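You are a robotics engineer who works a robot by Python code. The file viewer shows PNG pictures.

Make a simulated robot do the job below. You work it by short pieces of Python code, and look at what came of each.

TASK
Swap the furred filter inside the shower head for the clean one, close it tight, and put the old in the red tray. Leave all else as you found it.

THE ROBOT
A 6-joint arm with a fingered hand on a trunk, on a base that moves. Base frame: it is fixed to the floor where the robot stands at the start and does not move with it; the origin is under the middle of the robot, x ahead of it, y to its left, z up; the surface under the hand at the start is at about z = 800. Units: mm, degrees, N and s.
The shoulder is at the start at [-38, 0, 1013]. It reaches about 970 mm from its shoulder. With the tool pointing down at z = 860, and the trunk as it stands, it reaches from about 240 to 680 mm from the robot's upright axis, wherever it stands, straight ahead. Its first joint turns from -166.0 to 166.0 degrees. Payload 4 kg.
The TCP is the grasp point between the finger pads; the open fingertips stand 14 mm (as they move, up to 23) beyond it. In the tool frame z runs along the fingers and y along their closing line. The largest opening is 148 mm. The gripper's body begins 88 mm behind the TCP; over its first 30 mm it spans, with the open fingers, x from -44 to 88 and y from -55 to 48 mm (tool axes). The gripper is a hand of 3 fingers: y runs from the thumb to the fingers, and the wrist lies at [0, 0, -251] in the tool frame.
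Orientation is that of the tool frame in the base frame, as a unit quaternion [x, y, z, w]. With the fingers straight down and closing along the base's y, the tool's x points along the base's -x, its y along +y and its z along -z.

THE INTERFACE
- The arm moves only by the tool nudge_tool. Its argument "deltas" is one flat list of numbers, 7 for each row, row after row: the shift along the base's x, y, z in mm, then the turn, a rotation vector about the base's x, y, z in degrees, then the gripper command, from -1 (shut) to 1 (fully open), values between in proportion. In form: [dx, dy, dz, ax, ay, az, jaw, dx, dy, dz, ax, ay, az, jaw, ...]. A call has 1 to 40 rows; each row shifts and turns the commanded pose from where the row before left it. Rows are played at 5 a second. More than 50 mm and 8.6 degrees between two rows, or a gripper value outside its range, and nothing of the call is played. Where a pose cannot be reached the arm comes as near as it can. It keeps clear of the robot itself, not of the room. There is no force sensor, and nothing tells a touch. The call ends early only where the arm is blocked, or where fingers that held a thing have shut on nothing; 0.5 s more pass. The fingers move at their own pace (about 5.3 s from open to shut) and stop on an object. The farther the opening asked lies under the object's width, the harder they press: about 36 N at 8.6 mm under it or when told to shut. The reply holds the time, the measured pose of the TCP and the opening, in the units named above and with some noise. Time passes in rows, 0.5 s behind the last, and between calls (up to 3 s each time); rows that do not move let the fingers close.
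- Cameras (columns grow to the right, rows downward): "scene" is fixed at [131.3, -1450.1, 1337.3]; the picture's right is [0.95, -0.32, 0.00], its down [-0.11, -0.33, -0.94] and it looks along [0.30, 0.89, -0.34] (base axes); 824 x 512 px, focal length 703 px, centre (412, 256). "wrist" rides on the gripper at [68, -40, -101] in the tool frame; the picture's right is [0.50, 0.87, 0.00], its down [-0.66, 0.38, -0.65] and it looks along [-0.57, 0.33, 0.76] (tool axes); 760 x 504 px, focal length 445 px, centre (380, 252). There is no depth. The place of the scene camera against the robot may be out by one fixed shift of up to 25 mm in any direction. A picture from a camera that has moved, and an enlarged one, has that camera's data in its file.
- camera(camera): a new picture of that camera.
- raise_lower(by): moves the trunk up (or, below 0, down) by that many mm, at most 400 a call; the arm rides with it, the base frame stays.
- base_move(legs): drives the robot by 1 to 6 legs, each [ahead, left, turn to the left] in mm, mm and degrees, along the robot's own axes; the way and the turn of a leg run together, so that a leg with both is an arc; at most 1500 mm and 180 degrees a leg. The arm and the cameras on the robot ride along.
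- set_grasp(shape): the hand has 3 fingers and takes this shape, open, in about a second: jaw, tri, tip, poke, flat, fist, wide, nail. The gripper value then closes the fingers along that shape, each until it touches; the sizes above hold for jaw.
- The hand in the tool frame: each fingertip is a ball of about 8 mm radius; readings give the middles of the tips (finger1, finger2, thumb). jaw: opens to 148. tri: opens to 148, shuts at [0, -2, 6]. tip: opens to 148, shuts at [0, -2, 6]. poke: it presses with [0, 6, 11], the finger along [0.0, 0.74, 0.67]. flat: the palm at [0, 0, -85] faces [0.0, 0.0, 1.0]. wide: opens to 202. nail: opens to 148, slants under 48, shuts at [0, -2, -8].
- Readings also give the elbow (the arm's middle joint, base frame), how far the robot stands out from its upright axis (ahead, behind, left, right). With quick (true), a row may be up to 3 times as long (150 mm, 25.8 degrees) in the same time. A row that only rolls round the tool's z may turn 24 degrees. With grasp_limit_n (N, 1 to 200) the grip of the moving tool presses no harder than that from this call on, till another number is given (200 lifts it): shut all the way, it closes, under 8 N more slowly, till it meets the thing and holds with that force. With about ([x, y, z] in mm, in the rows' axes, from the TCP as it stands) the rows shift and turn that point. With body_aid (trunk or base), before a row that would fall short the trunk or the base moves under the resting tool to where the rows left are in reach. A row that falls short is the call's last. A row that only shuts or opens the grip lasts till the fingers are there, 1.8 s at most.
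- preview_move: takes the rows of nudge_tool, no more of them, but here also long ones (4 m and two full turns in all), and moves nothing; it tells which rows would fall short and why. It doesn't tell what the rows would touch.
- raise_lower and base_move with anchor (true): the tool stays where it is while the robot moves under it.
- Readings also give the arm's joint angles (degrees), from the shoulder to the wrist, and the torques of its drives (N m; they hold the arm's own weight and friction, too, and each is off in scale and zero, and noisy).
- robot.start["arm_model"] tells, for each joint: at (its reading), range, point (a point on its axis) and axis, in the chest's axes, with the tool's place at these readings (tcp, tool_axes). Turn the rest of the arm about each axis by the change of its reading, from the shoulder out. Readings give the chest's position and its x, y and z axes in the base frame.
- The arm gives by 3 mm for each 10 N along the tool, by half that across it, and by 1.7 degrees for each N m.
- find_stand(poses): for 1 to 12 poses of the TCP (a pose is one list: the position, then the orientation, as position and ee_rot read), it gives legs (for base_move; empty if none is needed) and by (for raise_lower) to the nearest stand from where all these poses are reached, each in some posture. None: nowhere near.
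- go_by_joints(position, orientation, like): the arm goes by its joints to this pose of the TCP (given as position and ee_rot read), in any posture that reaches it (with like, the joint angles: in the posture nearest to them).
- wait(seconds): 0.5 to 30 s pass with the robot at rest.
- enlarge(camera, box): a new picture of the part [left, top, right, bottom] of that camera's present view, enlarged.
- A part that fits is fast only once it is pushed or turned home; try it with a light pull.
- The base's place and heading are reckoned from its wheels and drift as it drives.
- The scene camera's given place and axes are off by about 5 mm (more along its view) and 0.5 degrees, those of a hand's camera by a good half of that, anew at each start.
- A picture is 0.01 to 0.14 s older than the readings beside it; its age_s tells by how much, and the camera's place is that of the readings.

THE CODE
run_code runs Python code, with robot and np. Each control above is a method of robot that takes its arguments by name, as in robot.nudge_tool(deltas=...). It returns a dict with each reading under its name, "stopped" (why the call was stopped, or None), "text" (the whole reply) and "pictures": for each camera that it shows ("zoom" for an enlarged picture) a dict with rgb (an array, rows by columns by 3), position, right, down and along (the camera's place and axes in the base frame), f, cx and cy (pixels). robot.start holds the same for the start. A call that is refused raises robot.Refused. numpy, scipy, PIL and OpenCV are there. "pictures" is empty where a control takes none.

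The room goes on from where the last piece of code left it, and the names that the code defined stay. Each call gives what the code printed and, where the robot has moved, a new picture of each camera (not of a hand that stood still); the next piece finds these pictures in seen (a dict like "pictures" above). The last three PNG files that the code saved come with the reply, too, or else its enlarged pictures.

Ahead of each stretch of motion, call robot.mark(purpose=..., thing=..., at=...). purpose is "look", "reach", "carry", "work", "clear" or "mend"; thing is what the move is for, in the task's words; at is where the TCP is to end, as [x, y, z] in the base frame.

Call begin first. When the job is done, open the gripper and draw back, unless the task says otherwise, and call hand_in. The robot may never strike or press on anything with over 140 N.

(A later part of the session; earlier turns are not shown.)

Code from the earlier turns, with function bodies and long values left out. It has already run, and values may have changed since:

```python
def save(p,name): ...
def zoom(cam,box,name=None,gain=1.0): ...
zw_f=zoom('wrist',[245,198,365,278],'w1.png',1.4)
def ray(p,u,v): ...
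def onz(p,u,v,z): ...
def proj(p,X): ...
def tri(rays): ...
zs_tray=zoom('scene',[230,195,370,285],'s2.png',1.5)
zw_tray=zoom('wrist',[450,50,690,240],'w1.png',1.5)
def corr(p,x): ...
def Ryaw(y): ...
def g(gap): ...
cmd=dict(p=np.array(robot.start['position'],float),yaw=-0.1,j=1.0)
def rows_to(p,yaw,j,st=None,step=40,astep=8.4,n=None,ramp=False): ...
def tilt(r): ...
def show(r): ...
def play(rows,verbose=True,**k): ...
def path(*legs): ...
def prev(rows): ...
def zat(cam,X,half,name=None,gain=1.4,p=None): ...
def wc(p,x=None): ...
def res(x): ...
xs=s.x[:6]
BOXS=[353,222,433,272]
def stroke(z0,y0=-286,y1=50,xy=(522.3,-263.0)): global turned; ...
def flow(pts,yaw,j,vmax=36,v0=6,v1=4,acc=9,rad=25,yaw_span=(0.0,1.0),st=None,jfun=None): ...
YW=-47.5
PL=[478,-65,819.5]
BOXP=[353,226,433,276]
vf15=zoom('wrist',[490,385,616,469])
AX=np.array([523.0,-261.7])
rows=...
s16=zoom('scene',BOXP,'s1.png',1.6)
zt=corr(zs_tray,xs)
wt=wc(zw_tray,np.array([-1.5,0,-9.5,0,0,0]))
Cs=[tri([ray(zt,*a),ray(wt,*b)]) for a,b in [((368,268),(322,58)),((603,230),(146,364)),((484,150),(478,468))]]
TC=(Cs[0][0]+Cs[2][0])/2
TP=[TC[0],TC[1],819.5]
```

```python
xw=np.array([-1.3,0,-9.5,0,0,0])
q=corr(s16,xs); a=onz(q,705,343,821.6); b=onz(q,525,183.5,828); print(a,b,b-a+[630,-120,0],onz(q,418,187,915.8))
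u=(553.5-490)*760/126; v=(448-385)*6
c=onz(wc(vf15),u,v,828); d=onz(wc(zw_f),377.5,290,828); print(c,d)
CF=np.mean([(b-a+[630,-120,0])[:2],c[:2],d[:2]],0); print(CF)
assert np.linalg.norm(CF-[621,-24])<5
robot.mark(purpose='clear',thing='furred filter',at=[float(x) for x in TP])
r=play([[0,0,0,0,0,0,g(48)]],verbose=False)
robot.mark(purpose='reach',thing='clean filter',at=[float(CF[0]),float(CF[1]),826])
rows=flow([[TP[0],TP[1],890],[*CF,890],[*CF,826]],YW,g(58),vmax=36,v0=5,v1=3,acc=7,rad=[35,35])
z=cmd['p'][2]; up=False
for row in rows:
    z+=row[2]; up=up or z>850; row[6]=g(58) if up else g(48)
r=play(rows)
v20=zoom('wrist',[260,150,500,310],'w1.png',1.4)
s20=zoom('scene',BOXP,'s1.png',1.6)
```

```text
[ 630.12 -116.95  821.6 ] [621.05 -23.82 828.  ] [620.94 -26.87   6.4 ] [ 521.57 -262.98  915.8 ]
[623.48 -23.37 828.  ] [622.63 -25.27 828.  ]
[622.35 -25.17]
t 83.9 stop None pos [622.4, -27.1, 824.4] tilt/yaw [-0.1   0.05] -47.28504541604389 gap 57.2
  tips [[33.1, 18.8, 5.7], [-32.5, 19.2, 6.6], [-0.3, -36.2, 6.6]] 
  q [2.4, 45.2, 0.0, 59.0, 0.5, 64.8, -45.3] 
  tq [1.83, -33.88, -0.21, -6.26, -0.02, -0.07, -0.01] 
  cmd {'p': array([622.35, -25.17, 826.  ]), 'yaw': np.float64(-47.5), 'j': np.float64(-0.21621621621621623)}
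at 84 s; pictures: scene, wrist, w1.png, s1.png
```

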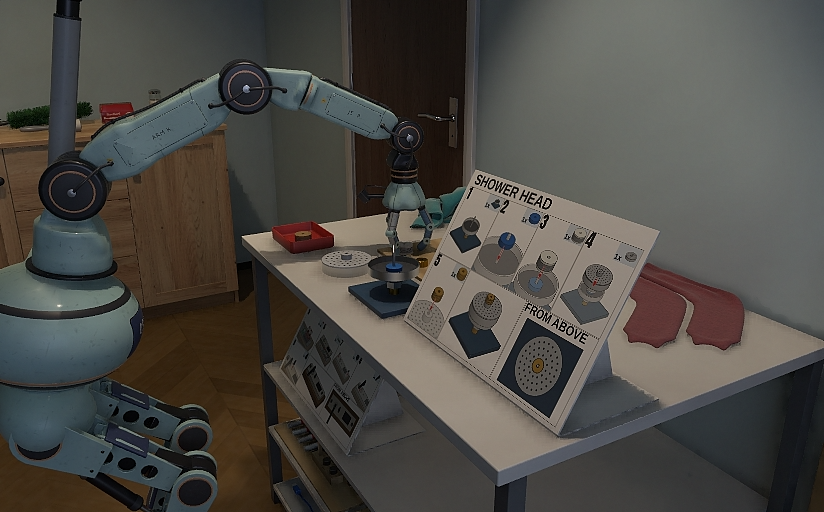

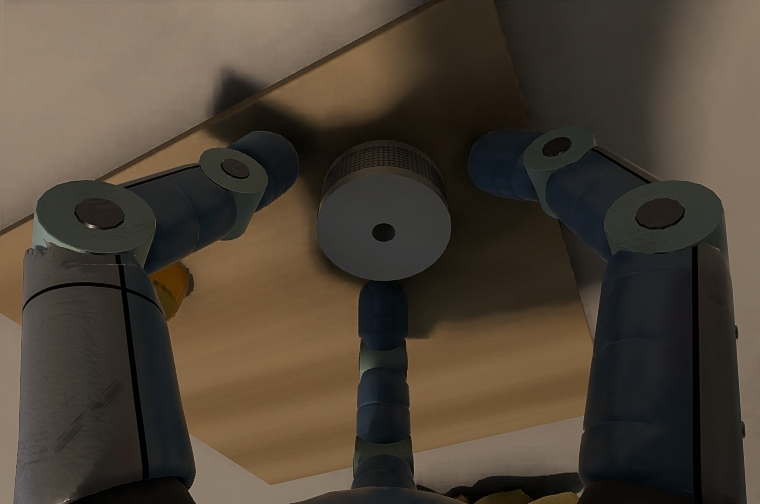

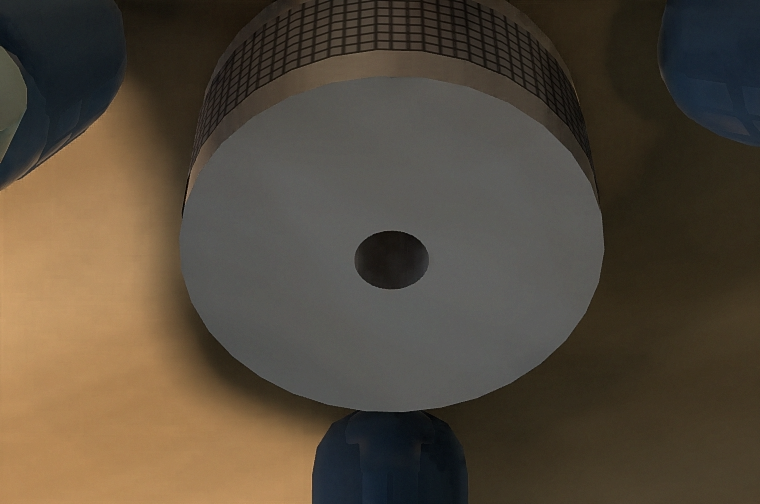

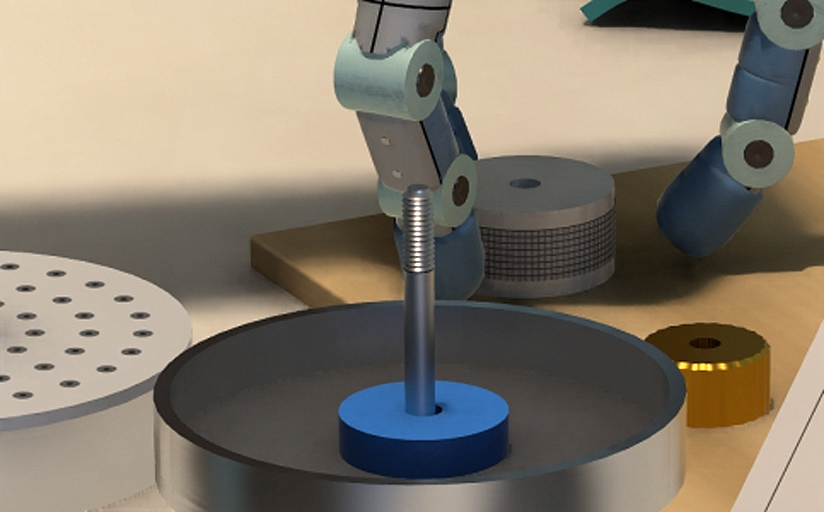

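```python
r=play([[0,0,0,0,0,0,g(33)]])
robot.mark(purpose='carry',thing='clean filter',at=[*AX,889])
r=play(flow([[*CF,900],[560,-175,965],[*AX,965],[*AX,938]],YW,g(33),vmax=32,v0=4,v1=3,acc=6,rad=[45,30,18]))
v21=zoom('wrist',[260,150,500,310],'w1.png',1.4)
v21b=zoom('wrist',[260,60,500,220],'w2.png',1.8)
s21=zoom('scene',[353,216,433,266],'s1.png',1.6)
```

```text
t 85.2 stop None pos [622.3, -27.1, 824.8] tilt/yaw [ 0.1  -0.05] -47.389984217849474 gap 36.3
  tips [[20.2, 12.2, 4.3], [-20.5, 12.6, 5.1], [-0.1, -23.7, 6.0]] 
  q [2.4, 45.2, 0.0, 59.1, 0.5, 64.8, -45.3] 
  tq [1.67, -32.81, -0.15, -6.37, -0.04, 0.0, 0.06] 
  cmd {'p': array([622.35, -25.17, 826.  ]), 'yaw': np.float64(-47.5), 'j': np.float64(-0.5540540540540541)}
t 89.1 stop None pos [522.6, -262.5, 939.0] tilt/yaw [ 0.1  -0.05] -47.28504541604389 gap 35.7
  tips [[20.2, 12.2, 4.3], [-21.5, 11.7, 4.7], [-0.1, -23.7, 6.0]] 
  q [26.9, 32.3, 0.0, 66.7, 5.2, 71.2, -71.0] 
  tq [4.03, -28.41, -0.41, -6.0, 0.01, -0.11, -0.06] 
  cmd {'p': array([ 523. , -261.7,  938. ]), 'yaw': np.float64(-47.5), 'j': np.float64(-0.5540540540540541)}
at 89 s; pictures: scene, wrist, w1.png, w2.png, s1.png
```

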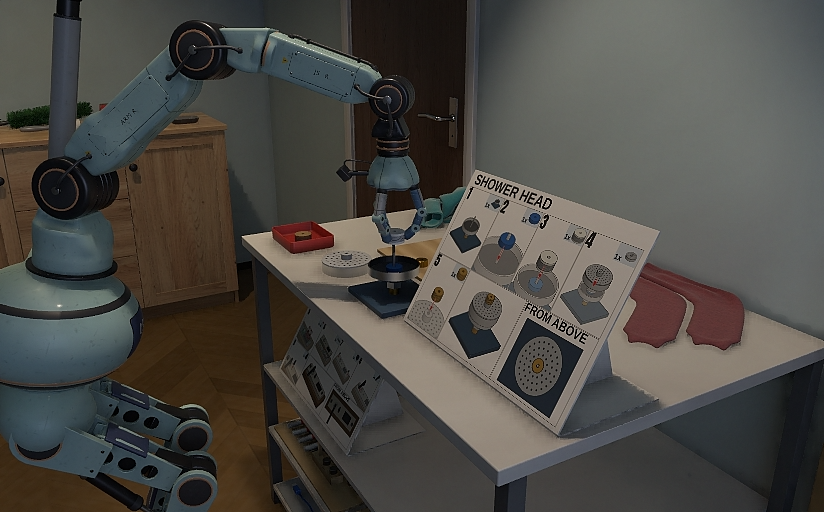

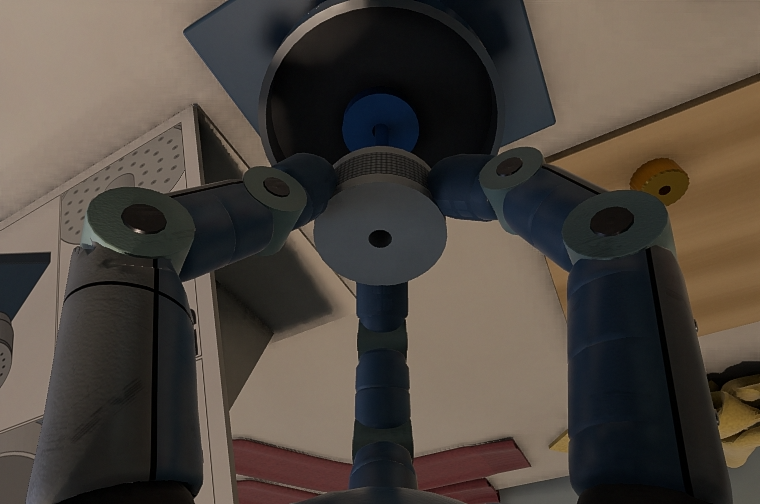

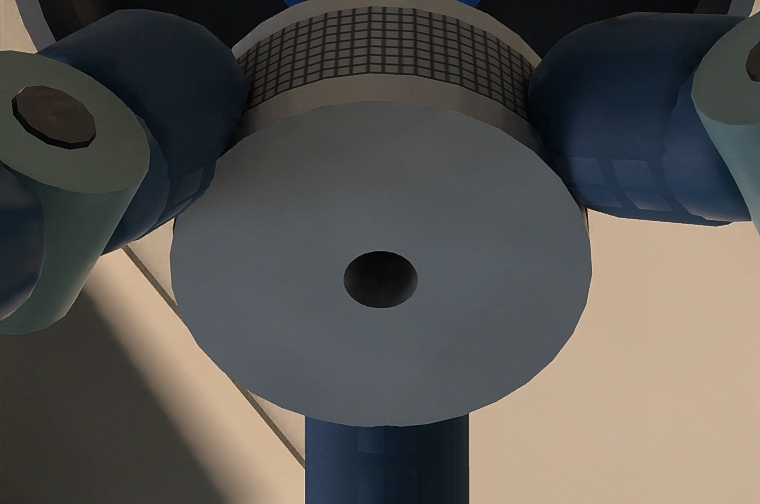

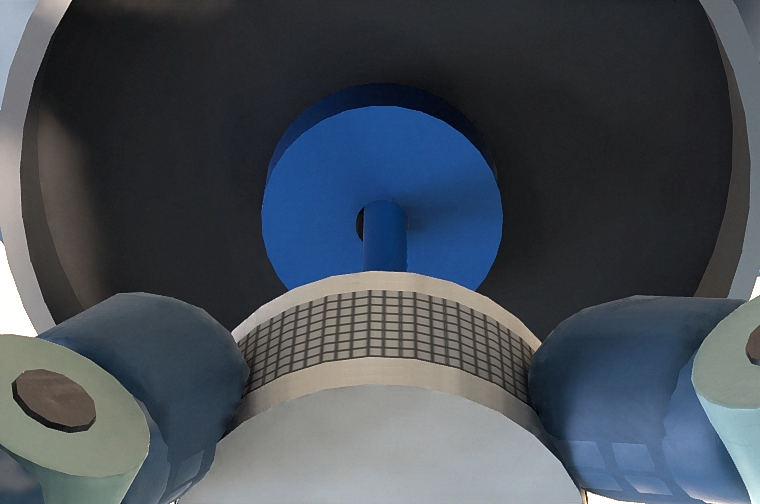

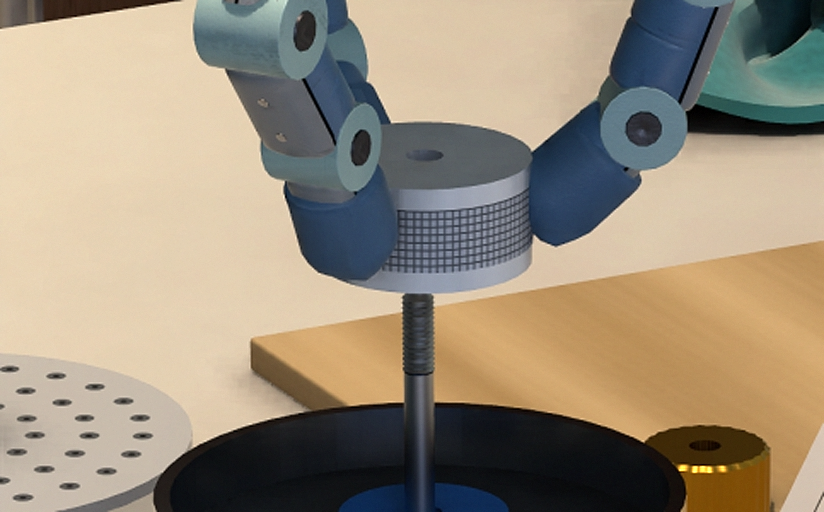

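```python
AF=np.array([522.0,-260.85])
r=play(path(([*AF,936],YW,g(33)),([*AF,926],YW,g(33),dict(step=2.5))))
v22b=zoom('wrist',[260,100,500,260],'w2.png',1.8)
s22=zoom('scene',[353,216,433,266],'s1.png',1.6)
```

```text
t 90.6 stop None pos [520.9, -262.0, 926.4] tilt/yaw [ 0.1  -0.05] -47.28504541604389 gap 35.8
  tips [[20.2, 12.2, 4.3], [-21.1, 12.9, 4.7], [-0.1, -23.7, 6.0]] 
  q [26.8, 32.6, 0.0, 68.2, 5.3, 69.4, -71.0] 
  tq [3.7, -29.93, -0.07, -6.1, -0.05, -0.06, -0.01] 
  cmd {'p': array([ 522.  , -260.85,  926.  ]), 'yaw': np.float64(-47.5), 'j': np.float64(-0.5540540540540541)}
at 91 s; pictures: scene, wrist, w2.png, s1.png
```

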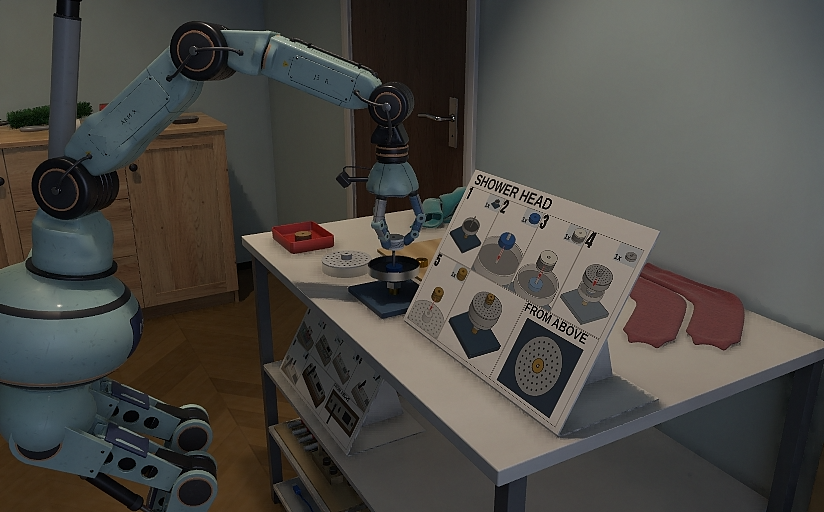

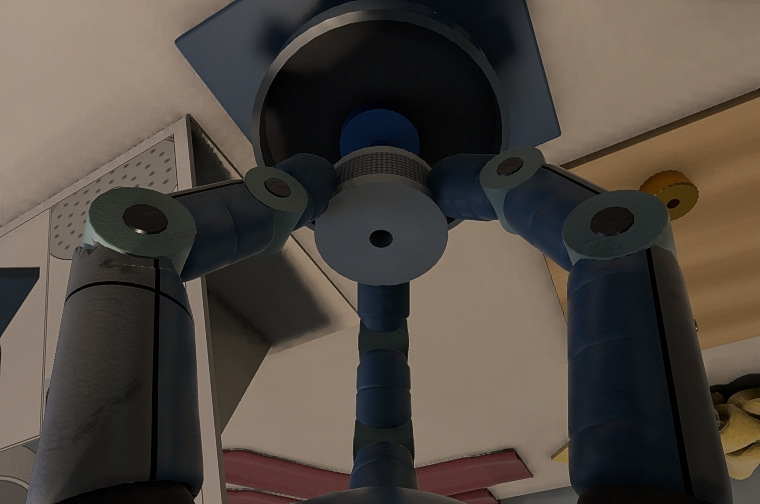

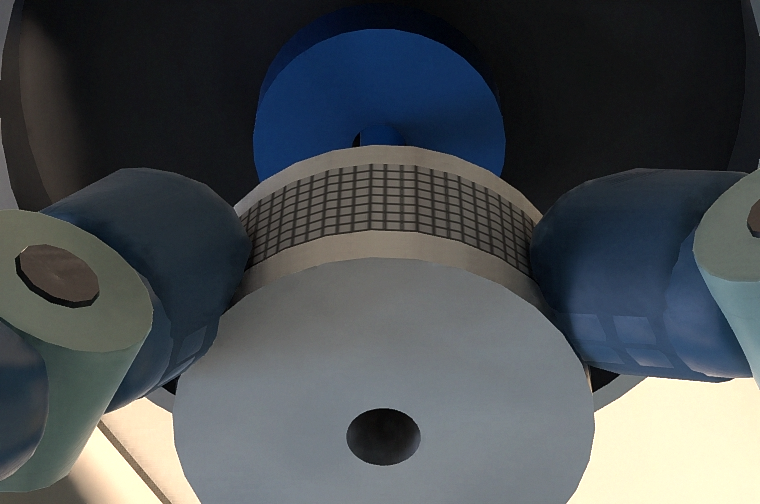

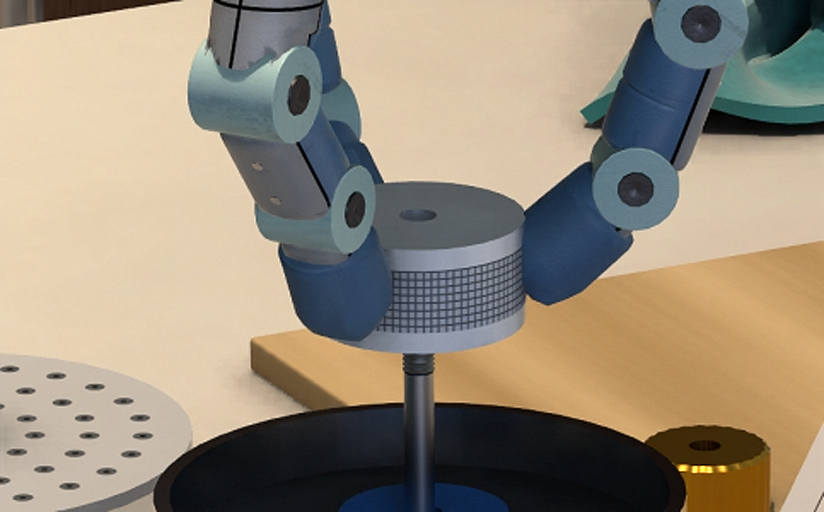

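```python
AF=np.array([522.15,-260.95])
r=play(flow([[*AF,886.8]],YW,g(33),vmax=9,v0=4,v1=1.5,acc=3))
v23=zoom('wrist',[260,150,500,310],'w1.png',1.6)
s23=zoom('scene',BOXP,'s1.png',1.6)
```

```text
t 92.5 stop None pos [522.3, -261.8, 888.2] tilt/yaw [ 0.1  -0.05] -47.28504541604389 gap 36.1
  tips [[21.2, 12.1, 5.1], [-21.1, 12.9, 4.7], [-0.1, -23.7, 6.0]] 
  q [26.5, 34.6, 0.0, 71.0, 5.4, 64.6, -71.1] 
  tq [3.37, -28.49, -0.12, -6.05, -0.07, 0.06, 0.03] 
  cmd {'p': array([ 522.15, -260.95,  886.8 ]), 'yaw': np.float64(-47.5), 'j': np.float64(-0.5540540540540541)}
at 93 s; pictures: scene, wrist, w1.png, s1.png
```

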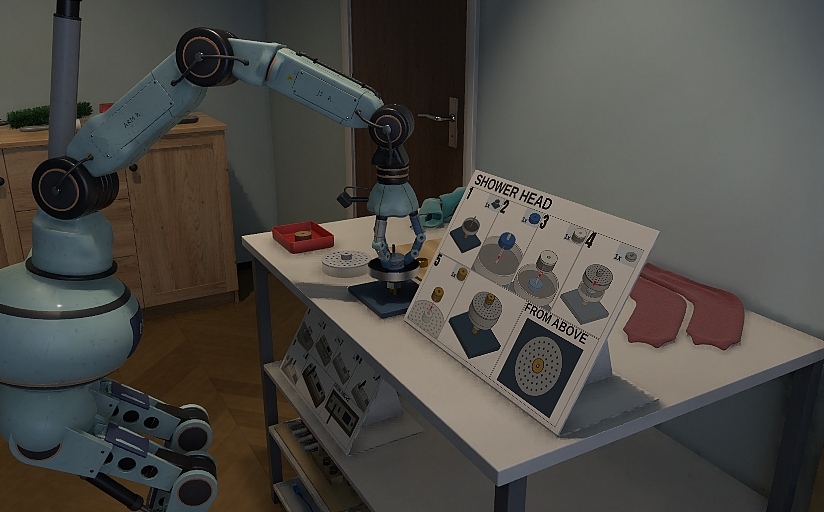

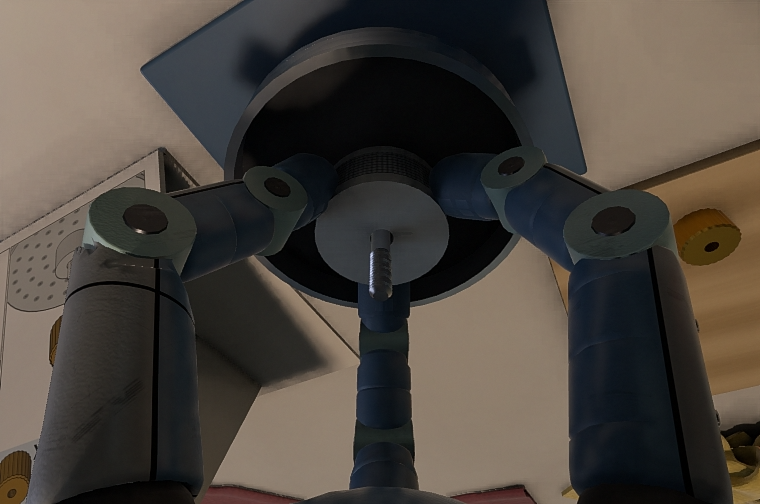

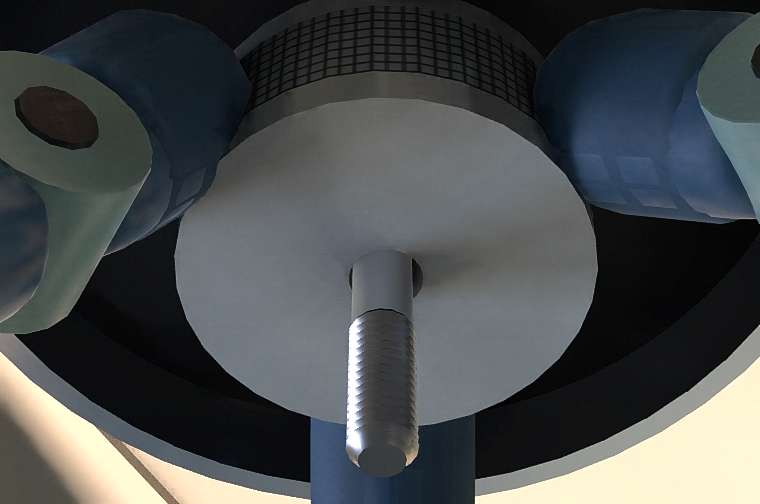

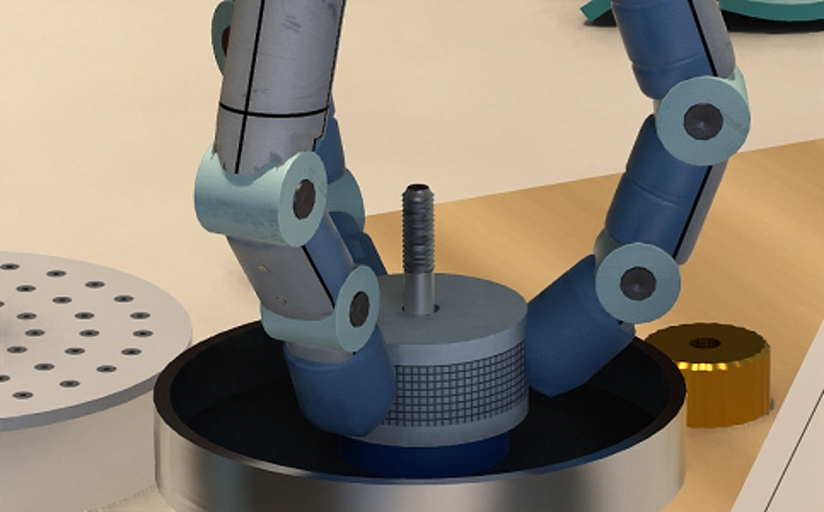

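```python
robot.mark(purpose='clear',thing='clean filter',at=[*AF,887])
r=play([[0,0,0,0,0,0,g(49)]],verbose=False)
PG=[477,-66.3,819.5]
robot.mark(purpose='reach',thing='face plate of the shower head',at=PG)
rows=flow([[*AF,960],[505,-185,955],[PG[0],PG[1],915],PG],YW,g(121),vmax=26,v0=4,v1=3,acc=6,rad=[22,30,45])
z=cmd['p'][2]; up=False
for row in rows:
    z+=row[2]; up=up or z>902; row[6]=g(121) if up else g(49)
print(len(rows))
r=play(rows)
v24=zoom('wrist',[290,200,470,320],'w1.png',1.8)
s24=zoom('scene',BOXP,'s1.png',1.6)
```

```text
19
t 97.8 stop None pos [474.5, -66.8, 820.7] tilt/yaw [-0.1   0.05] -47.389984217849474 gap 117.7
  tips [[58.5, 33.8, 5.5], [-59.0, 34.3, 5.8], [0.0, -68.3, 6.6]] 
  q [7.7, 25.2, 0.0, 100.0, 2.1, 44.0, -51.8] 
  tq [1.76, -26.14, -0.16, -4.61, -0.08, -0.11, -0.02] 
  cmd {'p': array([477. , -66.3, 819.5]), 'yaw': np.float64(-47.5), 'j': np.float64(0.6351351351351351)}
at 98 s; pictures: scene, wrist, w1.png, s1.png
```

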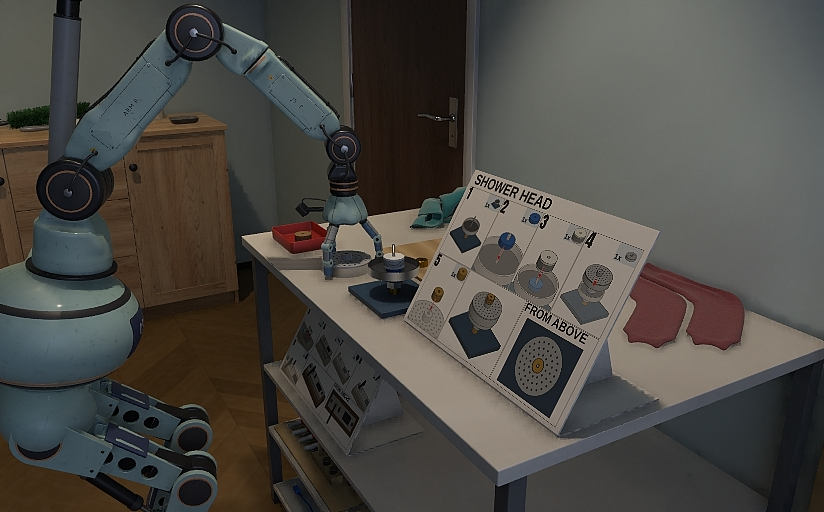

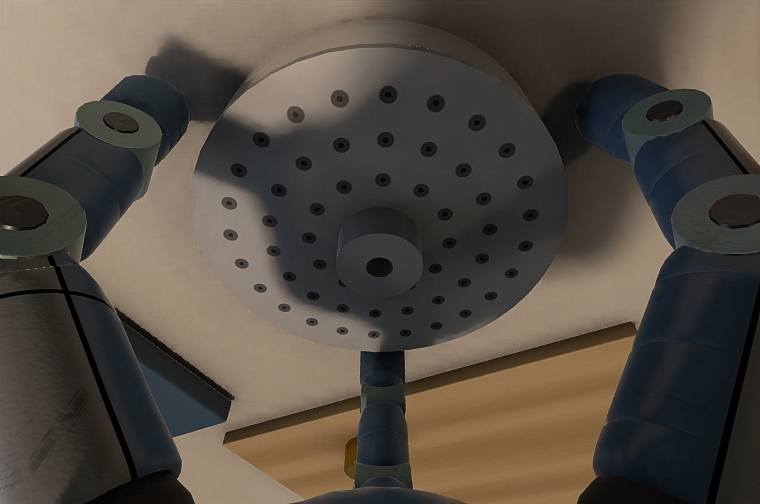

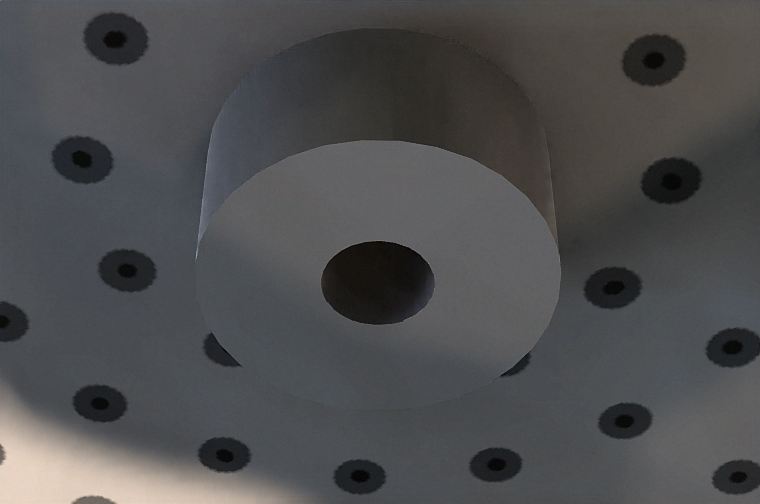

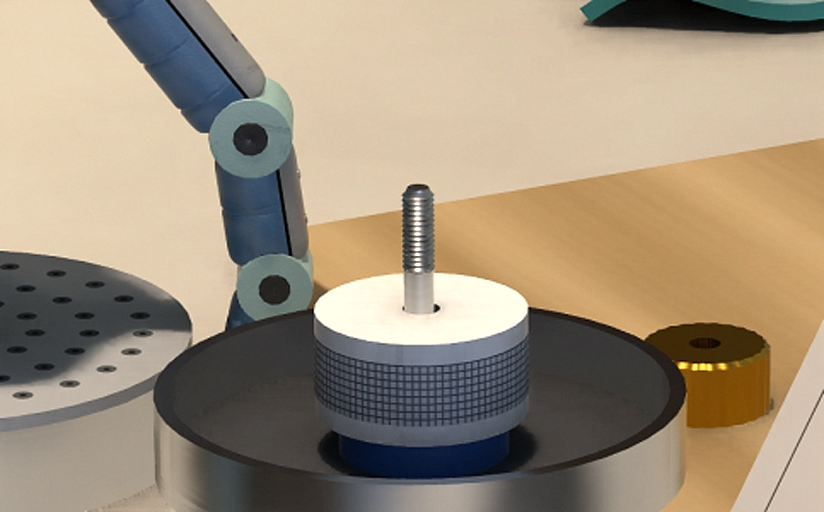

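```python
r=play([[0,0,0,0,0,0,g(99)]])
AP=np.array([522.8,-260.8])
robot.mark(purpose='carry',thing='face plate of the shower head',at=[*AP,890])
r=play(flow([[PG[0],PG[1],920],[500,-165,968],[*AP,968],[*AP,922]],YW,g(99),vmax=28,v0=3,v1=3,acc=6,rad=[45,30,20]))
v25=zoom('wrist',[290,200,470,320],'w1.png',1.8)
v25b=zoom('wrist',[110,0,650,360],'w2.png',1.8)
s25=zoom('scene',[333,215,453,290],'s1.png',1.6)
```

```text
t 99.1 stop None pos [474.6, -66.8, 821.2] tilt/yaw [-0.05 -0.1 ] -47.38989993657954 gap 98.6
  tips [[49.7, 28.1, 5.8], [-50.1, 28.2, 5.7], [-0.2, -60.8, 5.9]] 
  q [7.7, 25.2, 0.0, 100.0, 2.1, 44.0, -51.8] 
  tq [1.91, -25.69, -0.16, -5.27, -0.14, 0.14, 0.07] 
  cmd {'p': array([477. , -66.3, 819.5]), 'yaw': np.float64(-47.5), 'j': np.float64(0.33783783783783794)}
t 103.1 stop None pos [522.0, -261.9, 921.2] tilt/yaw [ 0.1  -0.05] -47.28504541604389 gap 101.4
  tips [[50.7, 26.6, 5.7], [-50.5, 28.2, 6.2], [0.6, -61.8, 6.2]] 
  q [26.7, 32.9, 0.0, 68.3, 5.3, 69.1, -70.9] 
  tq [3.71, -30.03, -0.08, -6.37, -0.05, -0.05, -0.02] 
  cmd {'p': array([ 522.8, -260.8,  922. ]), 'yaw': np.float64(-47.5), 'j': np.float64(0.33783783783783794)}
at 103 s; pictures: scene, wrist, w1.png, w2.png, s1.png
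```

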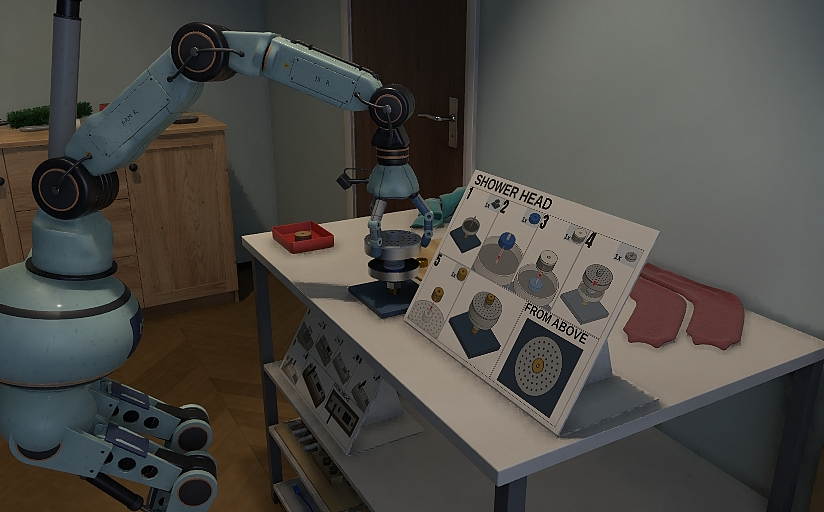

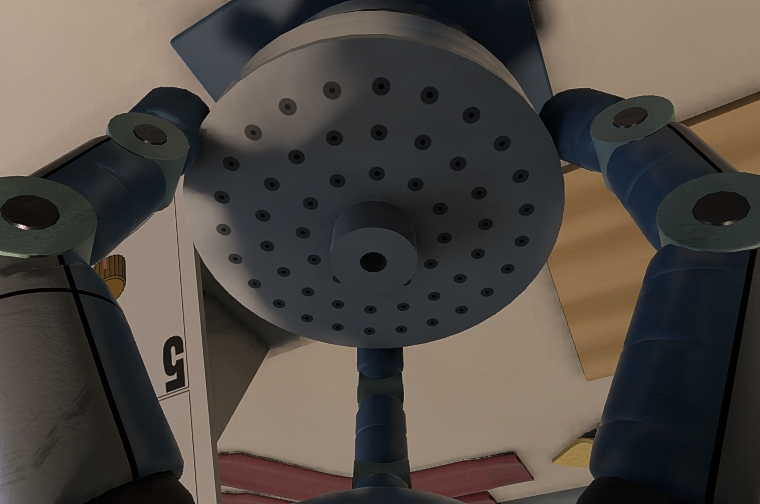

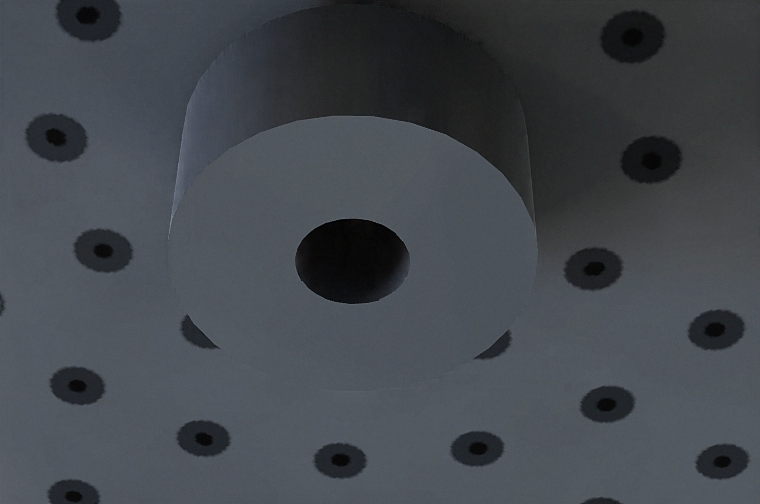

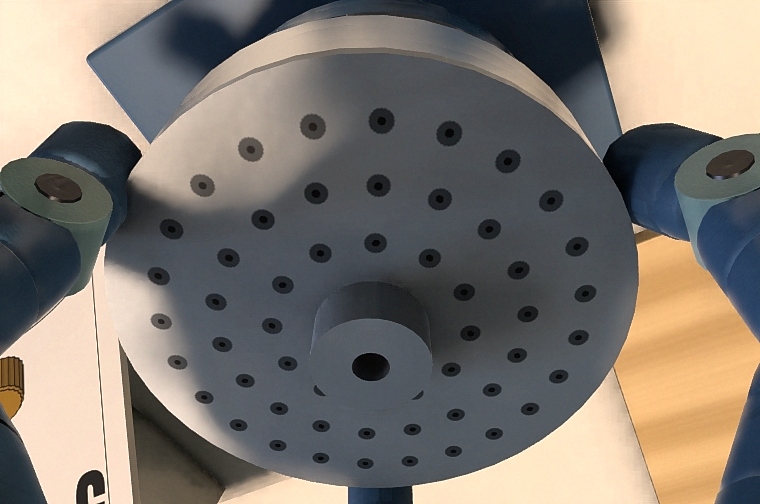

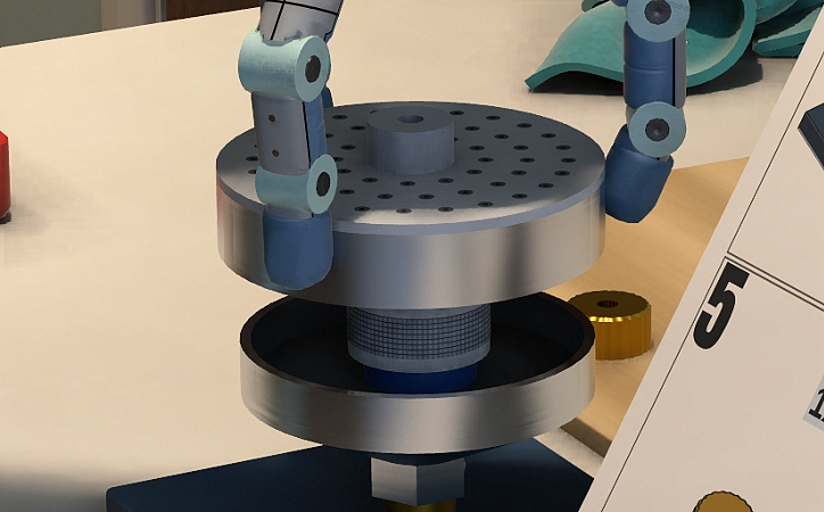

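```python
AP=np.array([524.5,-259.7])
r=play(path(([*AP,919],YW,g(99)),([*AP,908],YW,g(99),dict(step=2.5))))
v26=zoom('wrist',[290,200,470,320],'w1.png',1.8)
s26=zoom('scene',[333,215,453,290],'s1.png',1.6)
```

```text
t 104.8 stop None pos [523.5, -260.2, 908.9] tilt/yaw [0. 0.] -47.28500331266152 gap 101.5
  tips [[50.7, 26.6, 5.7], [-50.5, 28.2, 6.2], [0.6, -61.8, 6.2]] 
  q [26.4, 33.7, 0.0, 69.2, 5.3, 67.4, -70.8] 
  tq [3.64, -30.63, -0.26, -6.29, -0.05, -0.01, 0.02] 
  cmd {'p': array([ 524.5, -259.7,  908. ]), 'yaw': np.float64(-47.5), 'j': np.float64(0.33783783783783794)}
at 105 s; pictures: scene, wrist, w1.png, s1.png
```

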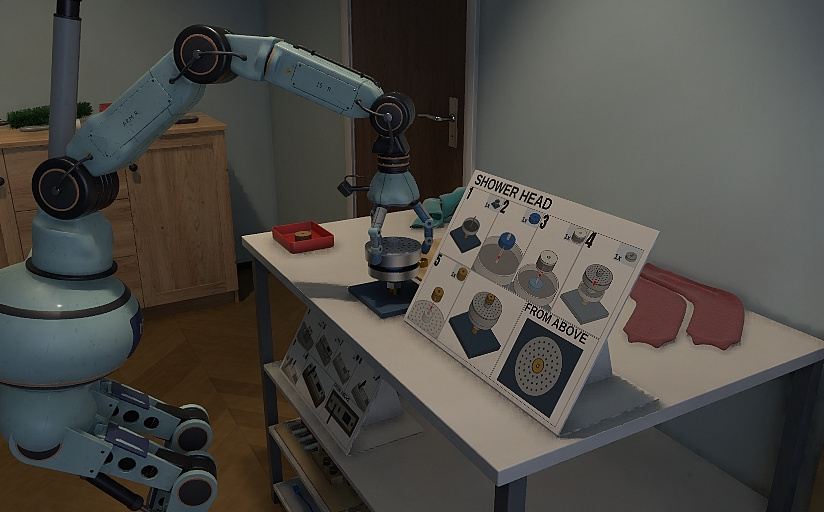

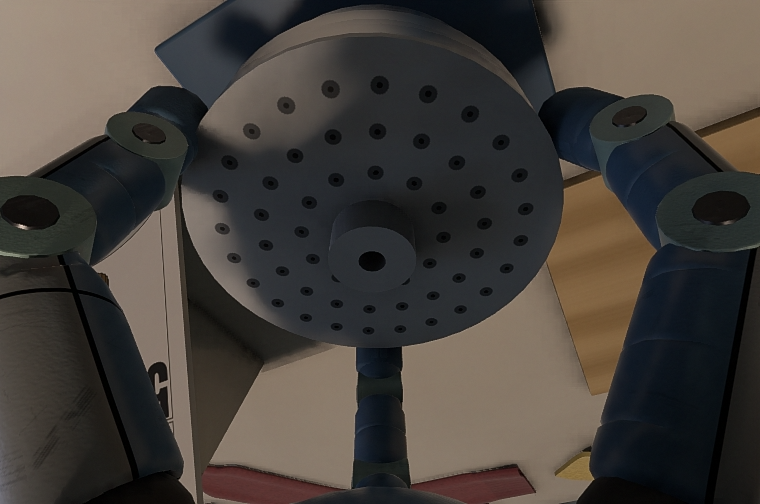

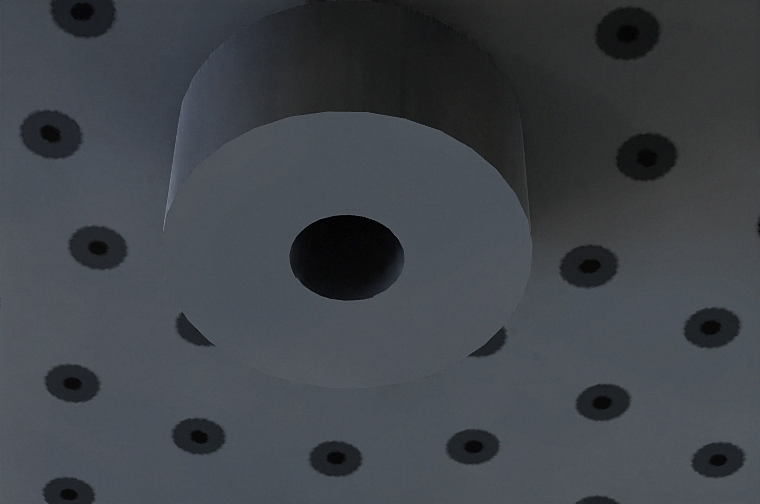

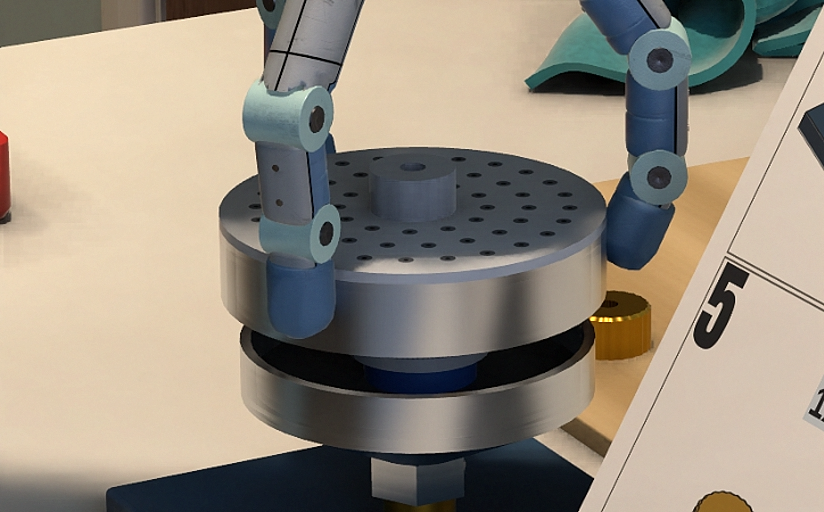

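```python
AP=np.array([525.0,-259.8])
rows=path(([*AP,904],YW,g(99)))
rows+=flow([[*AP,887.6]],YW,g(99),vmax=4,v0=4,v1=1.5,acc=3,st=dict(p=[*AP,904],yaw=YW))
r=play(rows)
v27=zoom('wrist',[290,200,470,320],'w1.png',1.8)
s27=zoom('scene',BOXS,'s1.png',1.6)
```

```text
t 106.5 stop None pos [524.3, -260.6, 889.2] tilt/yaw [-0.05 -0.1 ] -47.28496120933631 gap 101.4
  tips [[50.7, 26.6, 5.7], [-50.4, 26.5, 6.0], [0.6, -61.8, 6.2]] 
  q [26.3, 34.9, 0.0, 70.2, 5.3, 65.1, -70.8] 
  tq [3.48, -28.29, -0.23, -5.35, -0.03, 0.01, 0.09] 
  cmd {'p': array([ 525. , -259.8,  887.6]), 'yaw': np.float64(-47.5), 'j': np.float64(0.33783783783783794)}
at 106 s; pictures: scene, wrist, w1.png, s1.png
```

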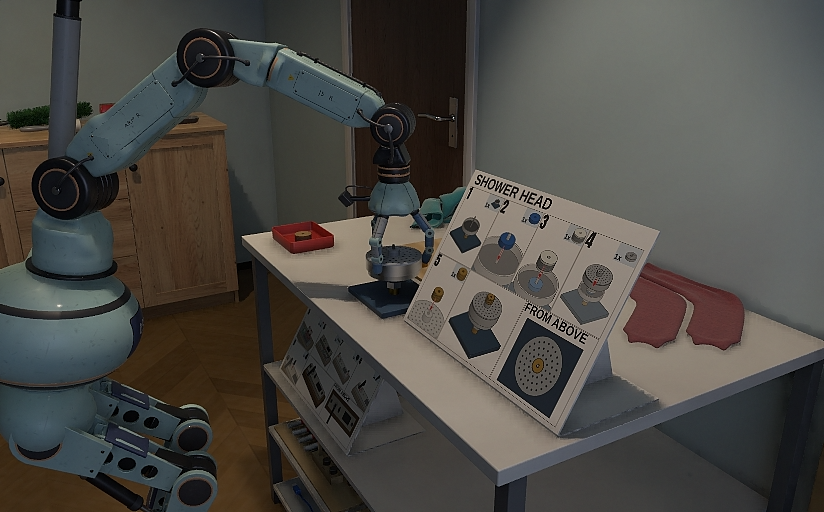

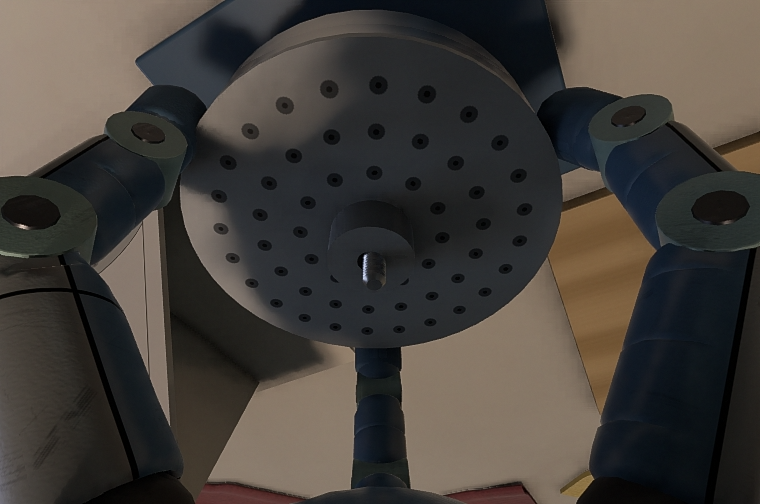

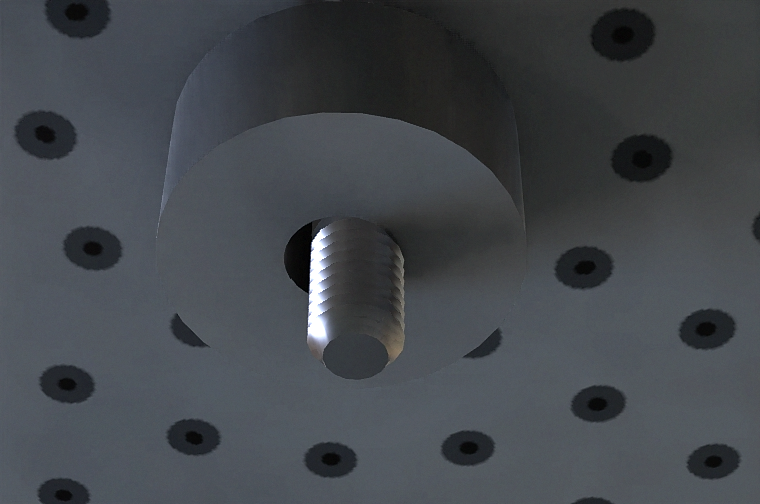

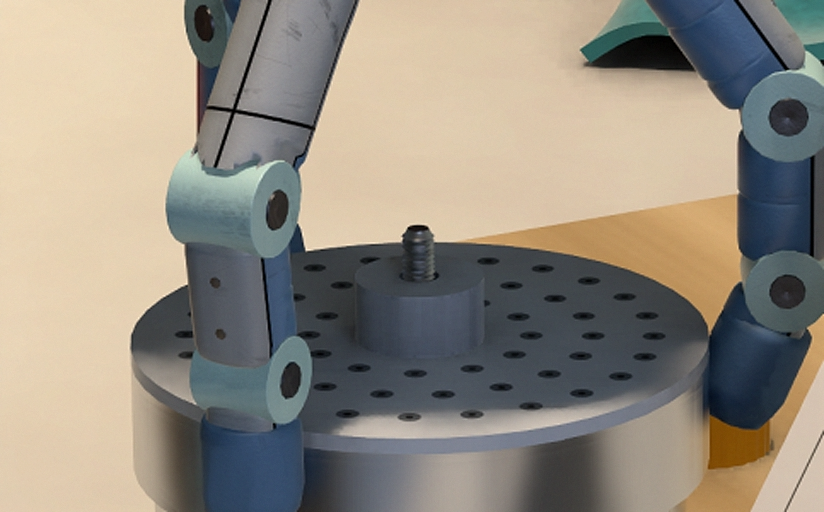

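```python
robot.mark(purpose='clear',thing='face plate of the shower head',at=[*AP,888])
r=play([[0,0,0,0,0,0,g(116)]],verbose=False)
NG=[630,-120,822.7]
robot.mark(purpose='reach',thing='brass nut of the shower head',at=NG)
rows=flow([[*AP,958],[605,-155,952],[630,-120,885],NG],20,g(42),vmax=26,v0=4,v1=2.5,acc=6,rad=[22,30,30],yaw_span=(0.2,0.9))
z=cmd['p'][2]; up=False
for row in rows:
    z+=row[2]; up=up or z>915; row[6]=g(42) if up else g(116)
print(len(rows))
r=play(rows)
v28=zoom('wrist',[290,160,470,280],'w1.png',1.8)
s28=zoom('scene',BOXS,'s1.png',1.6)
```

```text
18
t 111.6 stop None pos [628.1, -121.8, 823.6] tilt/yaw [0. 0.] 20.03586894866477 gap 42.2
  tips [[24.2, 13.5, 6.1], [-24.6, 14.4, 6.4], [-0.1, -29.8, 6.5]] 
  q [10.6, 49.0, 0.0, 52.2, 2.2, 67.9, -121.3] 
  tq [2.92, -33.95, -0.18, -5.91, -0.13, -0.09, 0.0] 
  cmd {'p': array([ 630. , -120. ,  822.7]), 'yaw': np.float64(20.0), 'j': np.float64(-0.43243243243243246)}
at 112 s; pictures: scene, wrist, w1.png, s1.png
```

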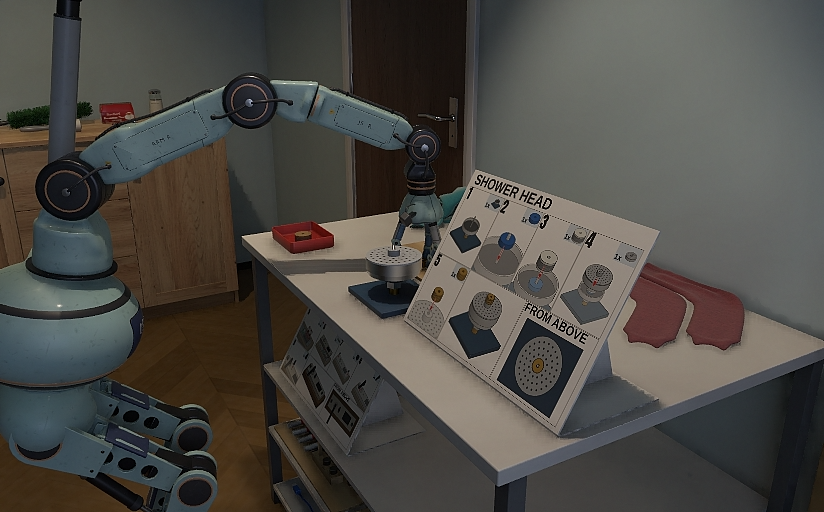

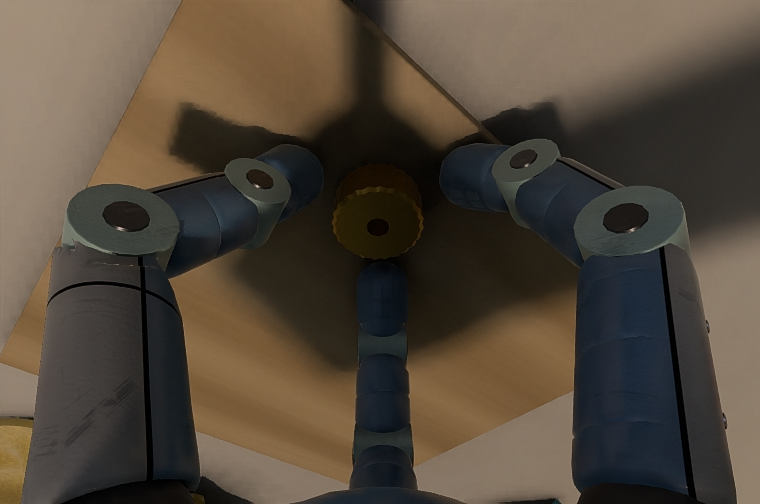

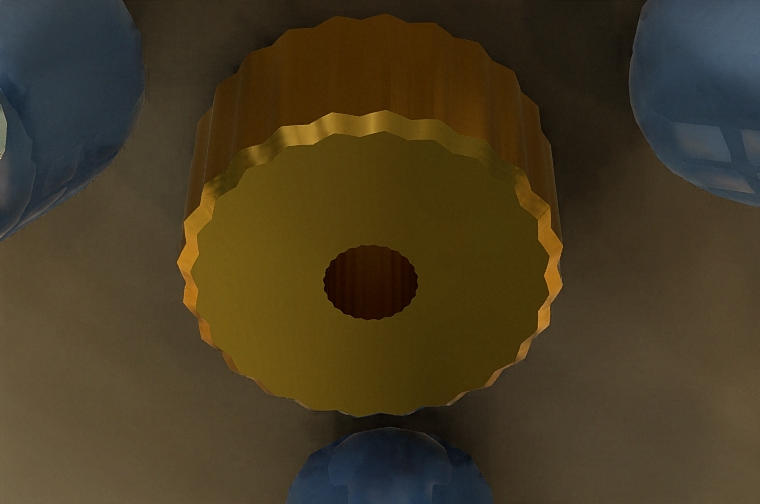

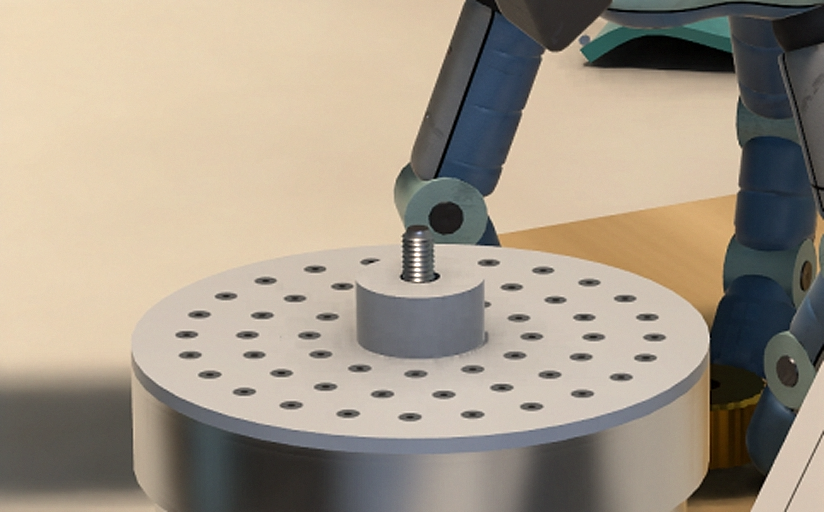

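```python
NG=[631.0,-120.85,822.7]
r=play(path((NG,20,g(17)),(NG,20,g(17))))
AN=np.array([522.4,-262.4])
robot.mark(purpose='carry',thing='brass nut of the shower head',at=[*AN,924])
r=play(flow([[NG[0],NG[1],890],[602,-160,957],[*AN,957],[*AN,933]],50,g(17),vmax=30,v0=3,v1=2.5,acc=6,rad=[30,30,16],yaw_span=(0.1,0.85)))
v29=zoom('wrist',[290,160,470,280],'w1.png',1.8)
v29b=zoom('wrist',[290,110,470,230],'w2.png',1.8)
s29=zoom('scene',BOXS,'s1.png',1.6)
```

```text
t 112.4 stop None pos [629.5, -122.0, 824.9] tilt/yaw [0. 0.] 20.03586894866477 gap 25.9
  tips [[15.2, 8.0, 4.5], [-16.2, 8.4, 3.5], [0.2, -19.2, 5.4]] 
  q [10.7, 49.2, 0.0, 51.8, 2.2, 68.2, -121.3] 
  tq [2.38, -34.42, -0.52, -6.61, -0.12, -0.06, 0.04] 
  cmd {'p': array([ 631.  , -120.85,  822.7 ]), 'yaw': np.float64(20.0), 'j': np.float64(-0.7702702702702703)}
t 115.9 stop None pos [521.5, -263.5, 933.0] tilt/yaw [-0.06 -0.15] 50.31067166113712 gap 26.7
  tips [[15.5, 8.6, 5.1], [-15.3, 8.5, 4.0], [0.6, -18.2, 4.2]] 
  q [26.9, 32.3, 0.0, 67.4, 5.1, 70.5, -168.5] 
  tq [3.44, -30.61, -0.12, -6.42, -0.08, -0.11, 0.07] 
  cmd {'p': array([ 522.4, -262.4,  933. ]), 'yaw': np.float64(50.0), 'j': np.float64(-0.7702702702702703)}
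at 116 s; pictures: scene, wrist, w1.png, w2.png, s1.png
```

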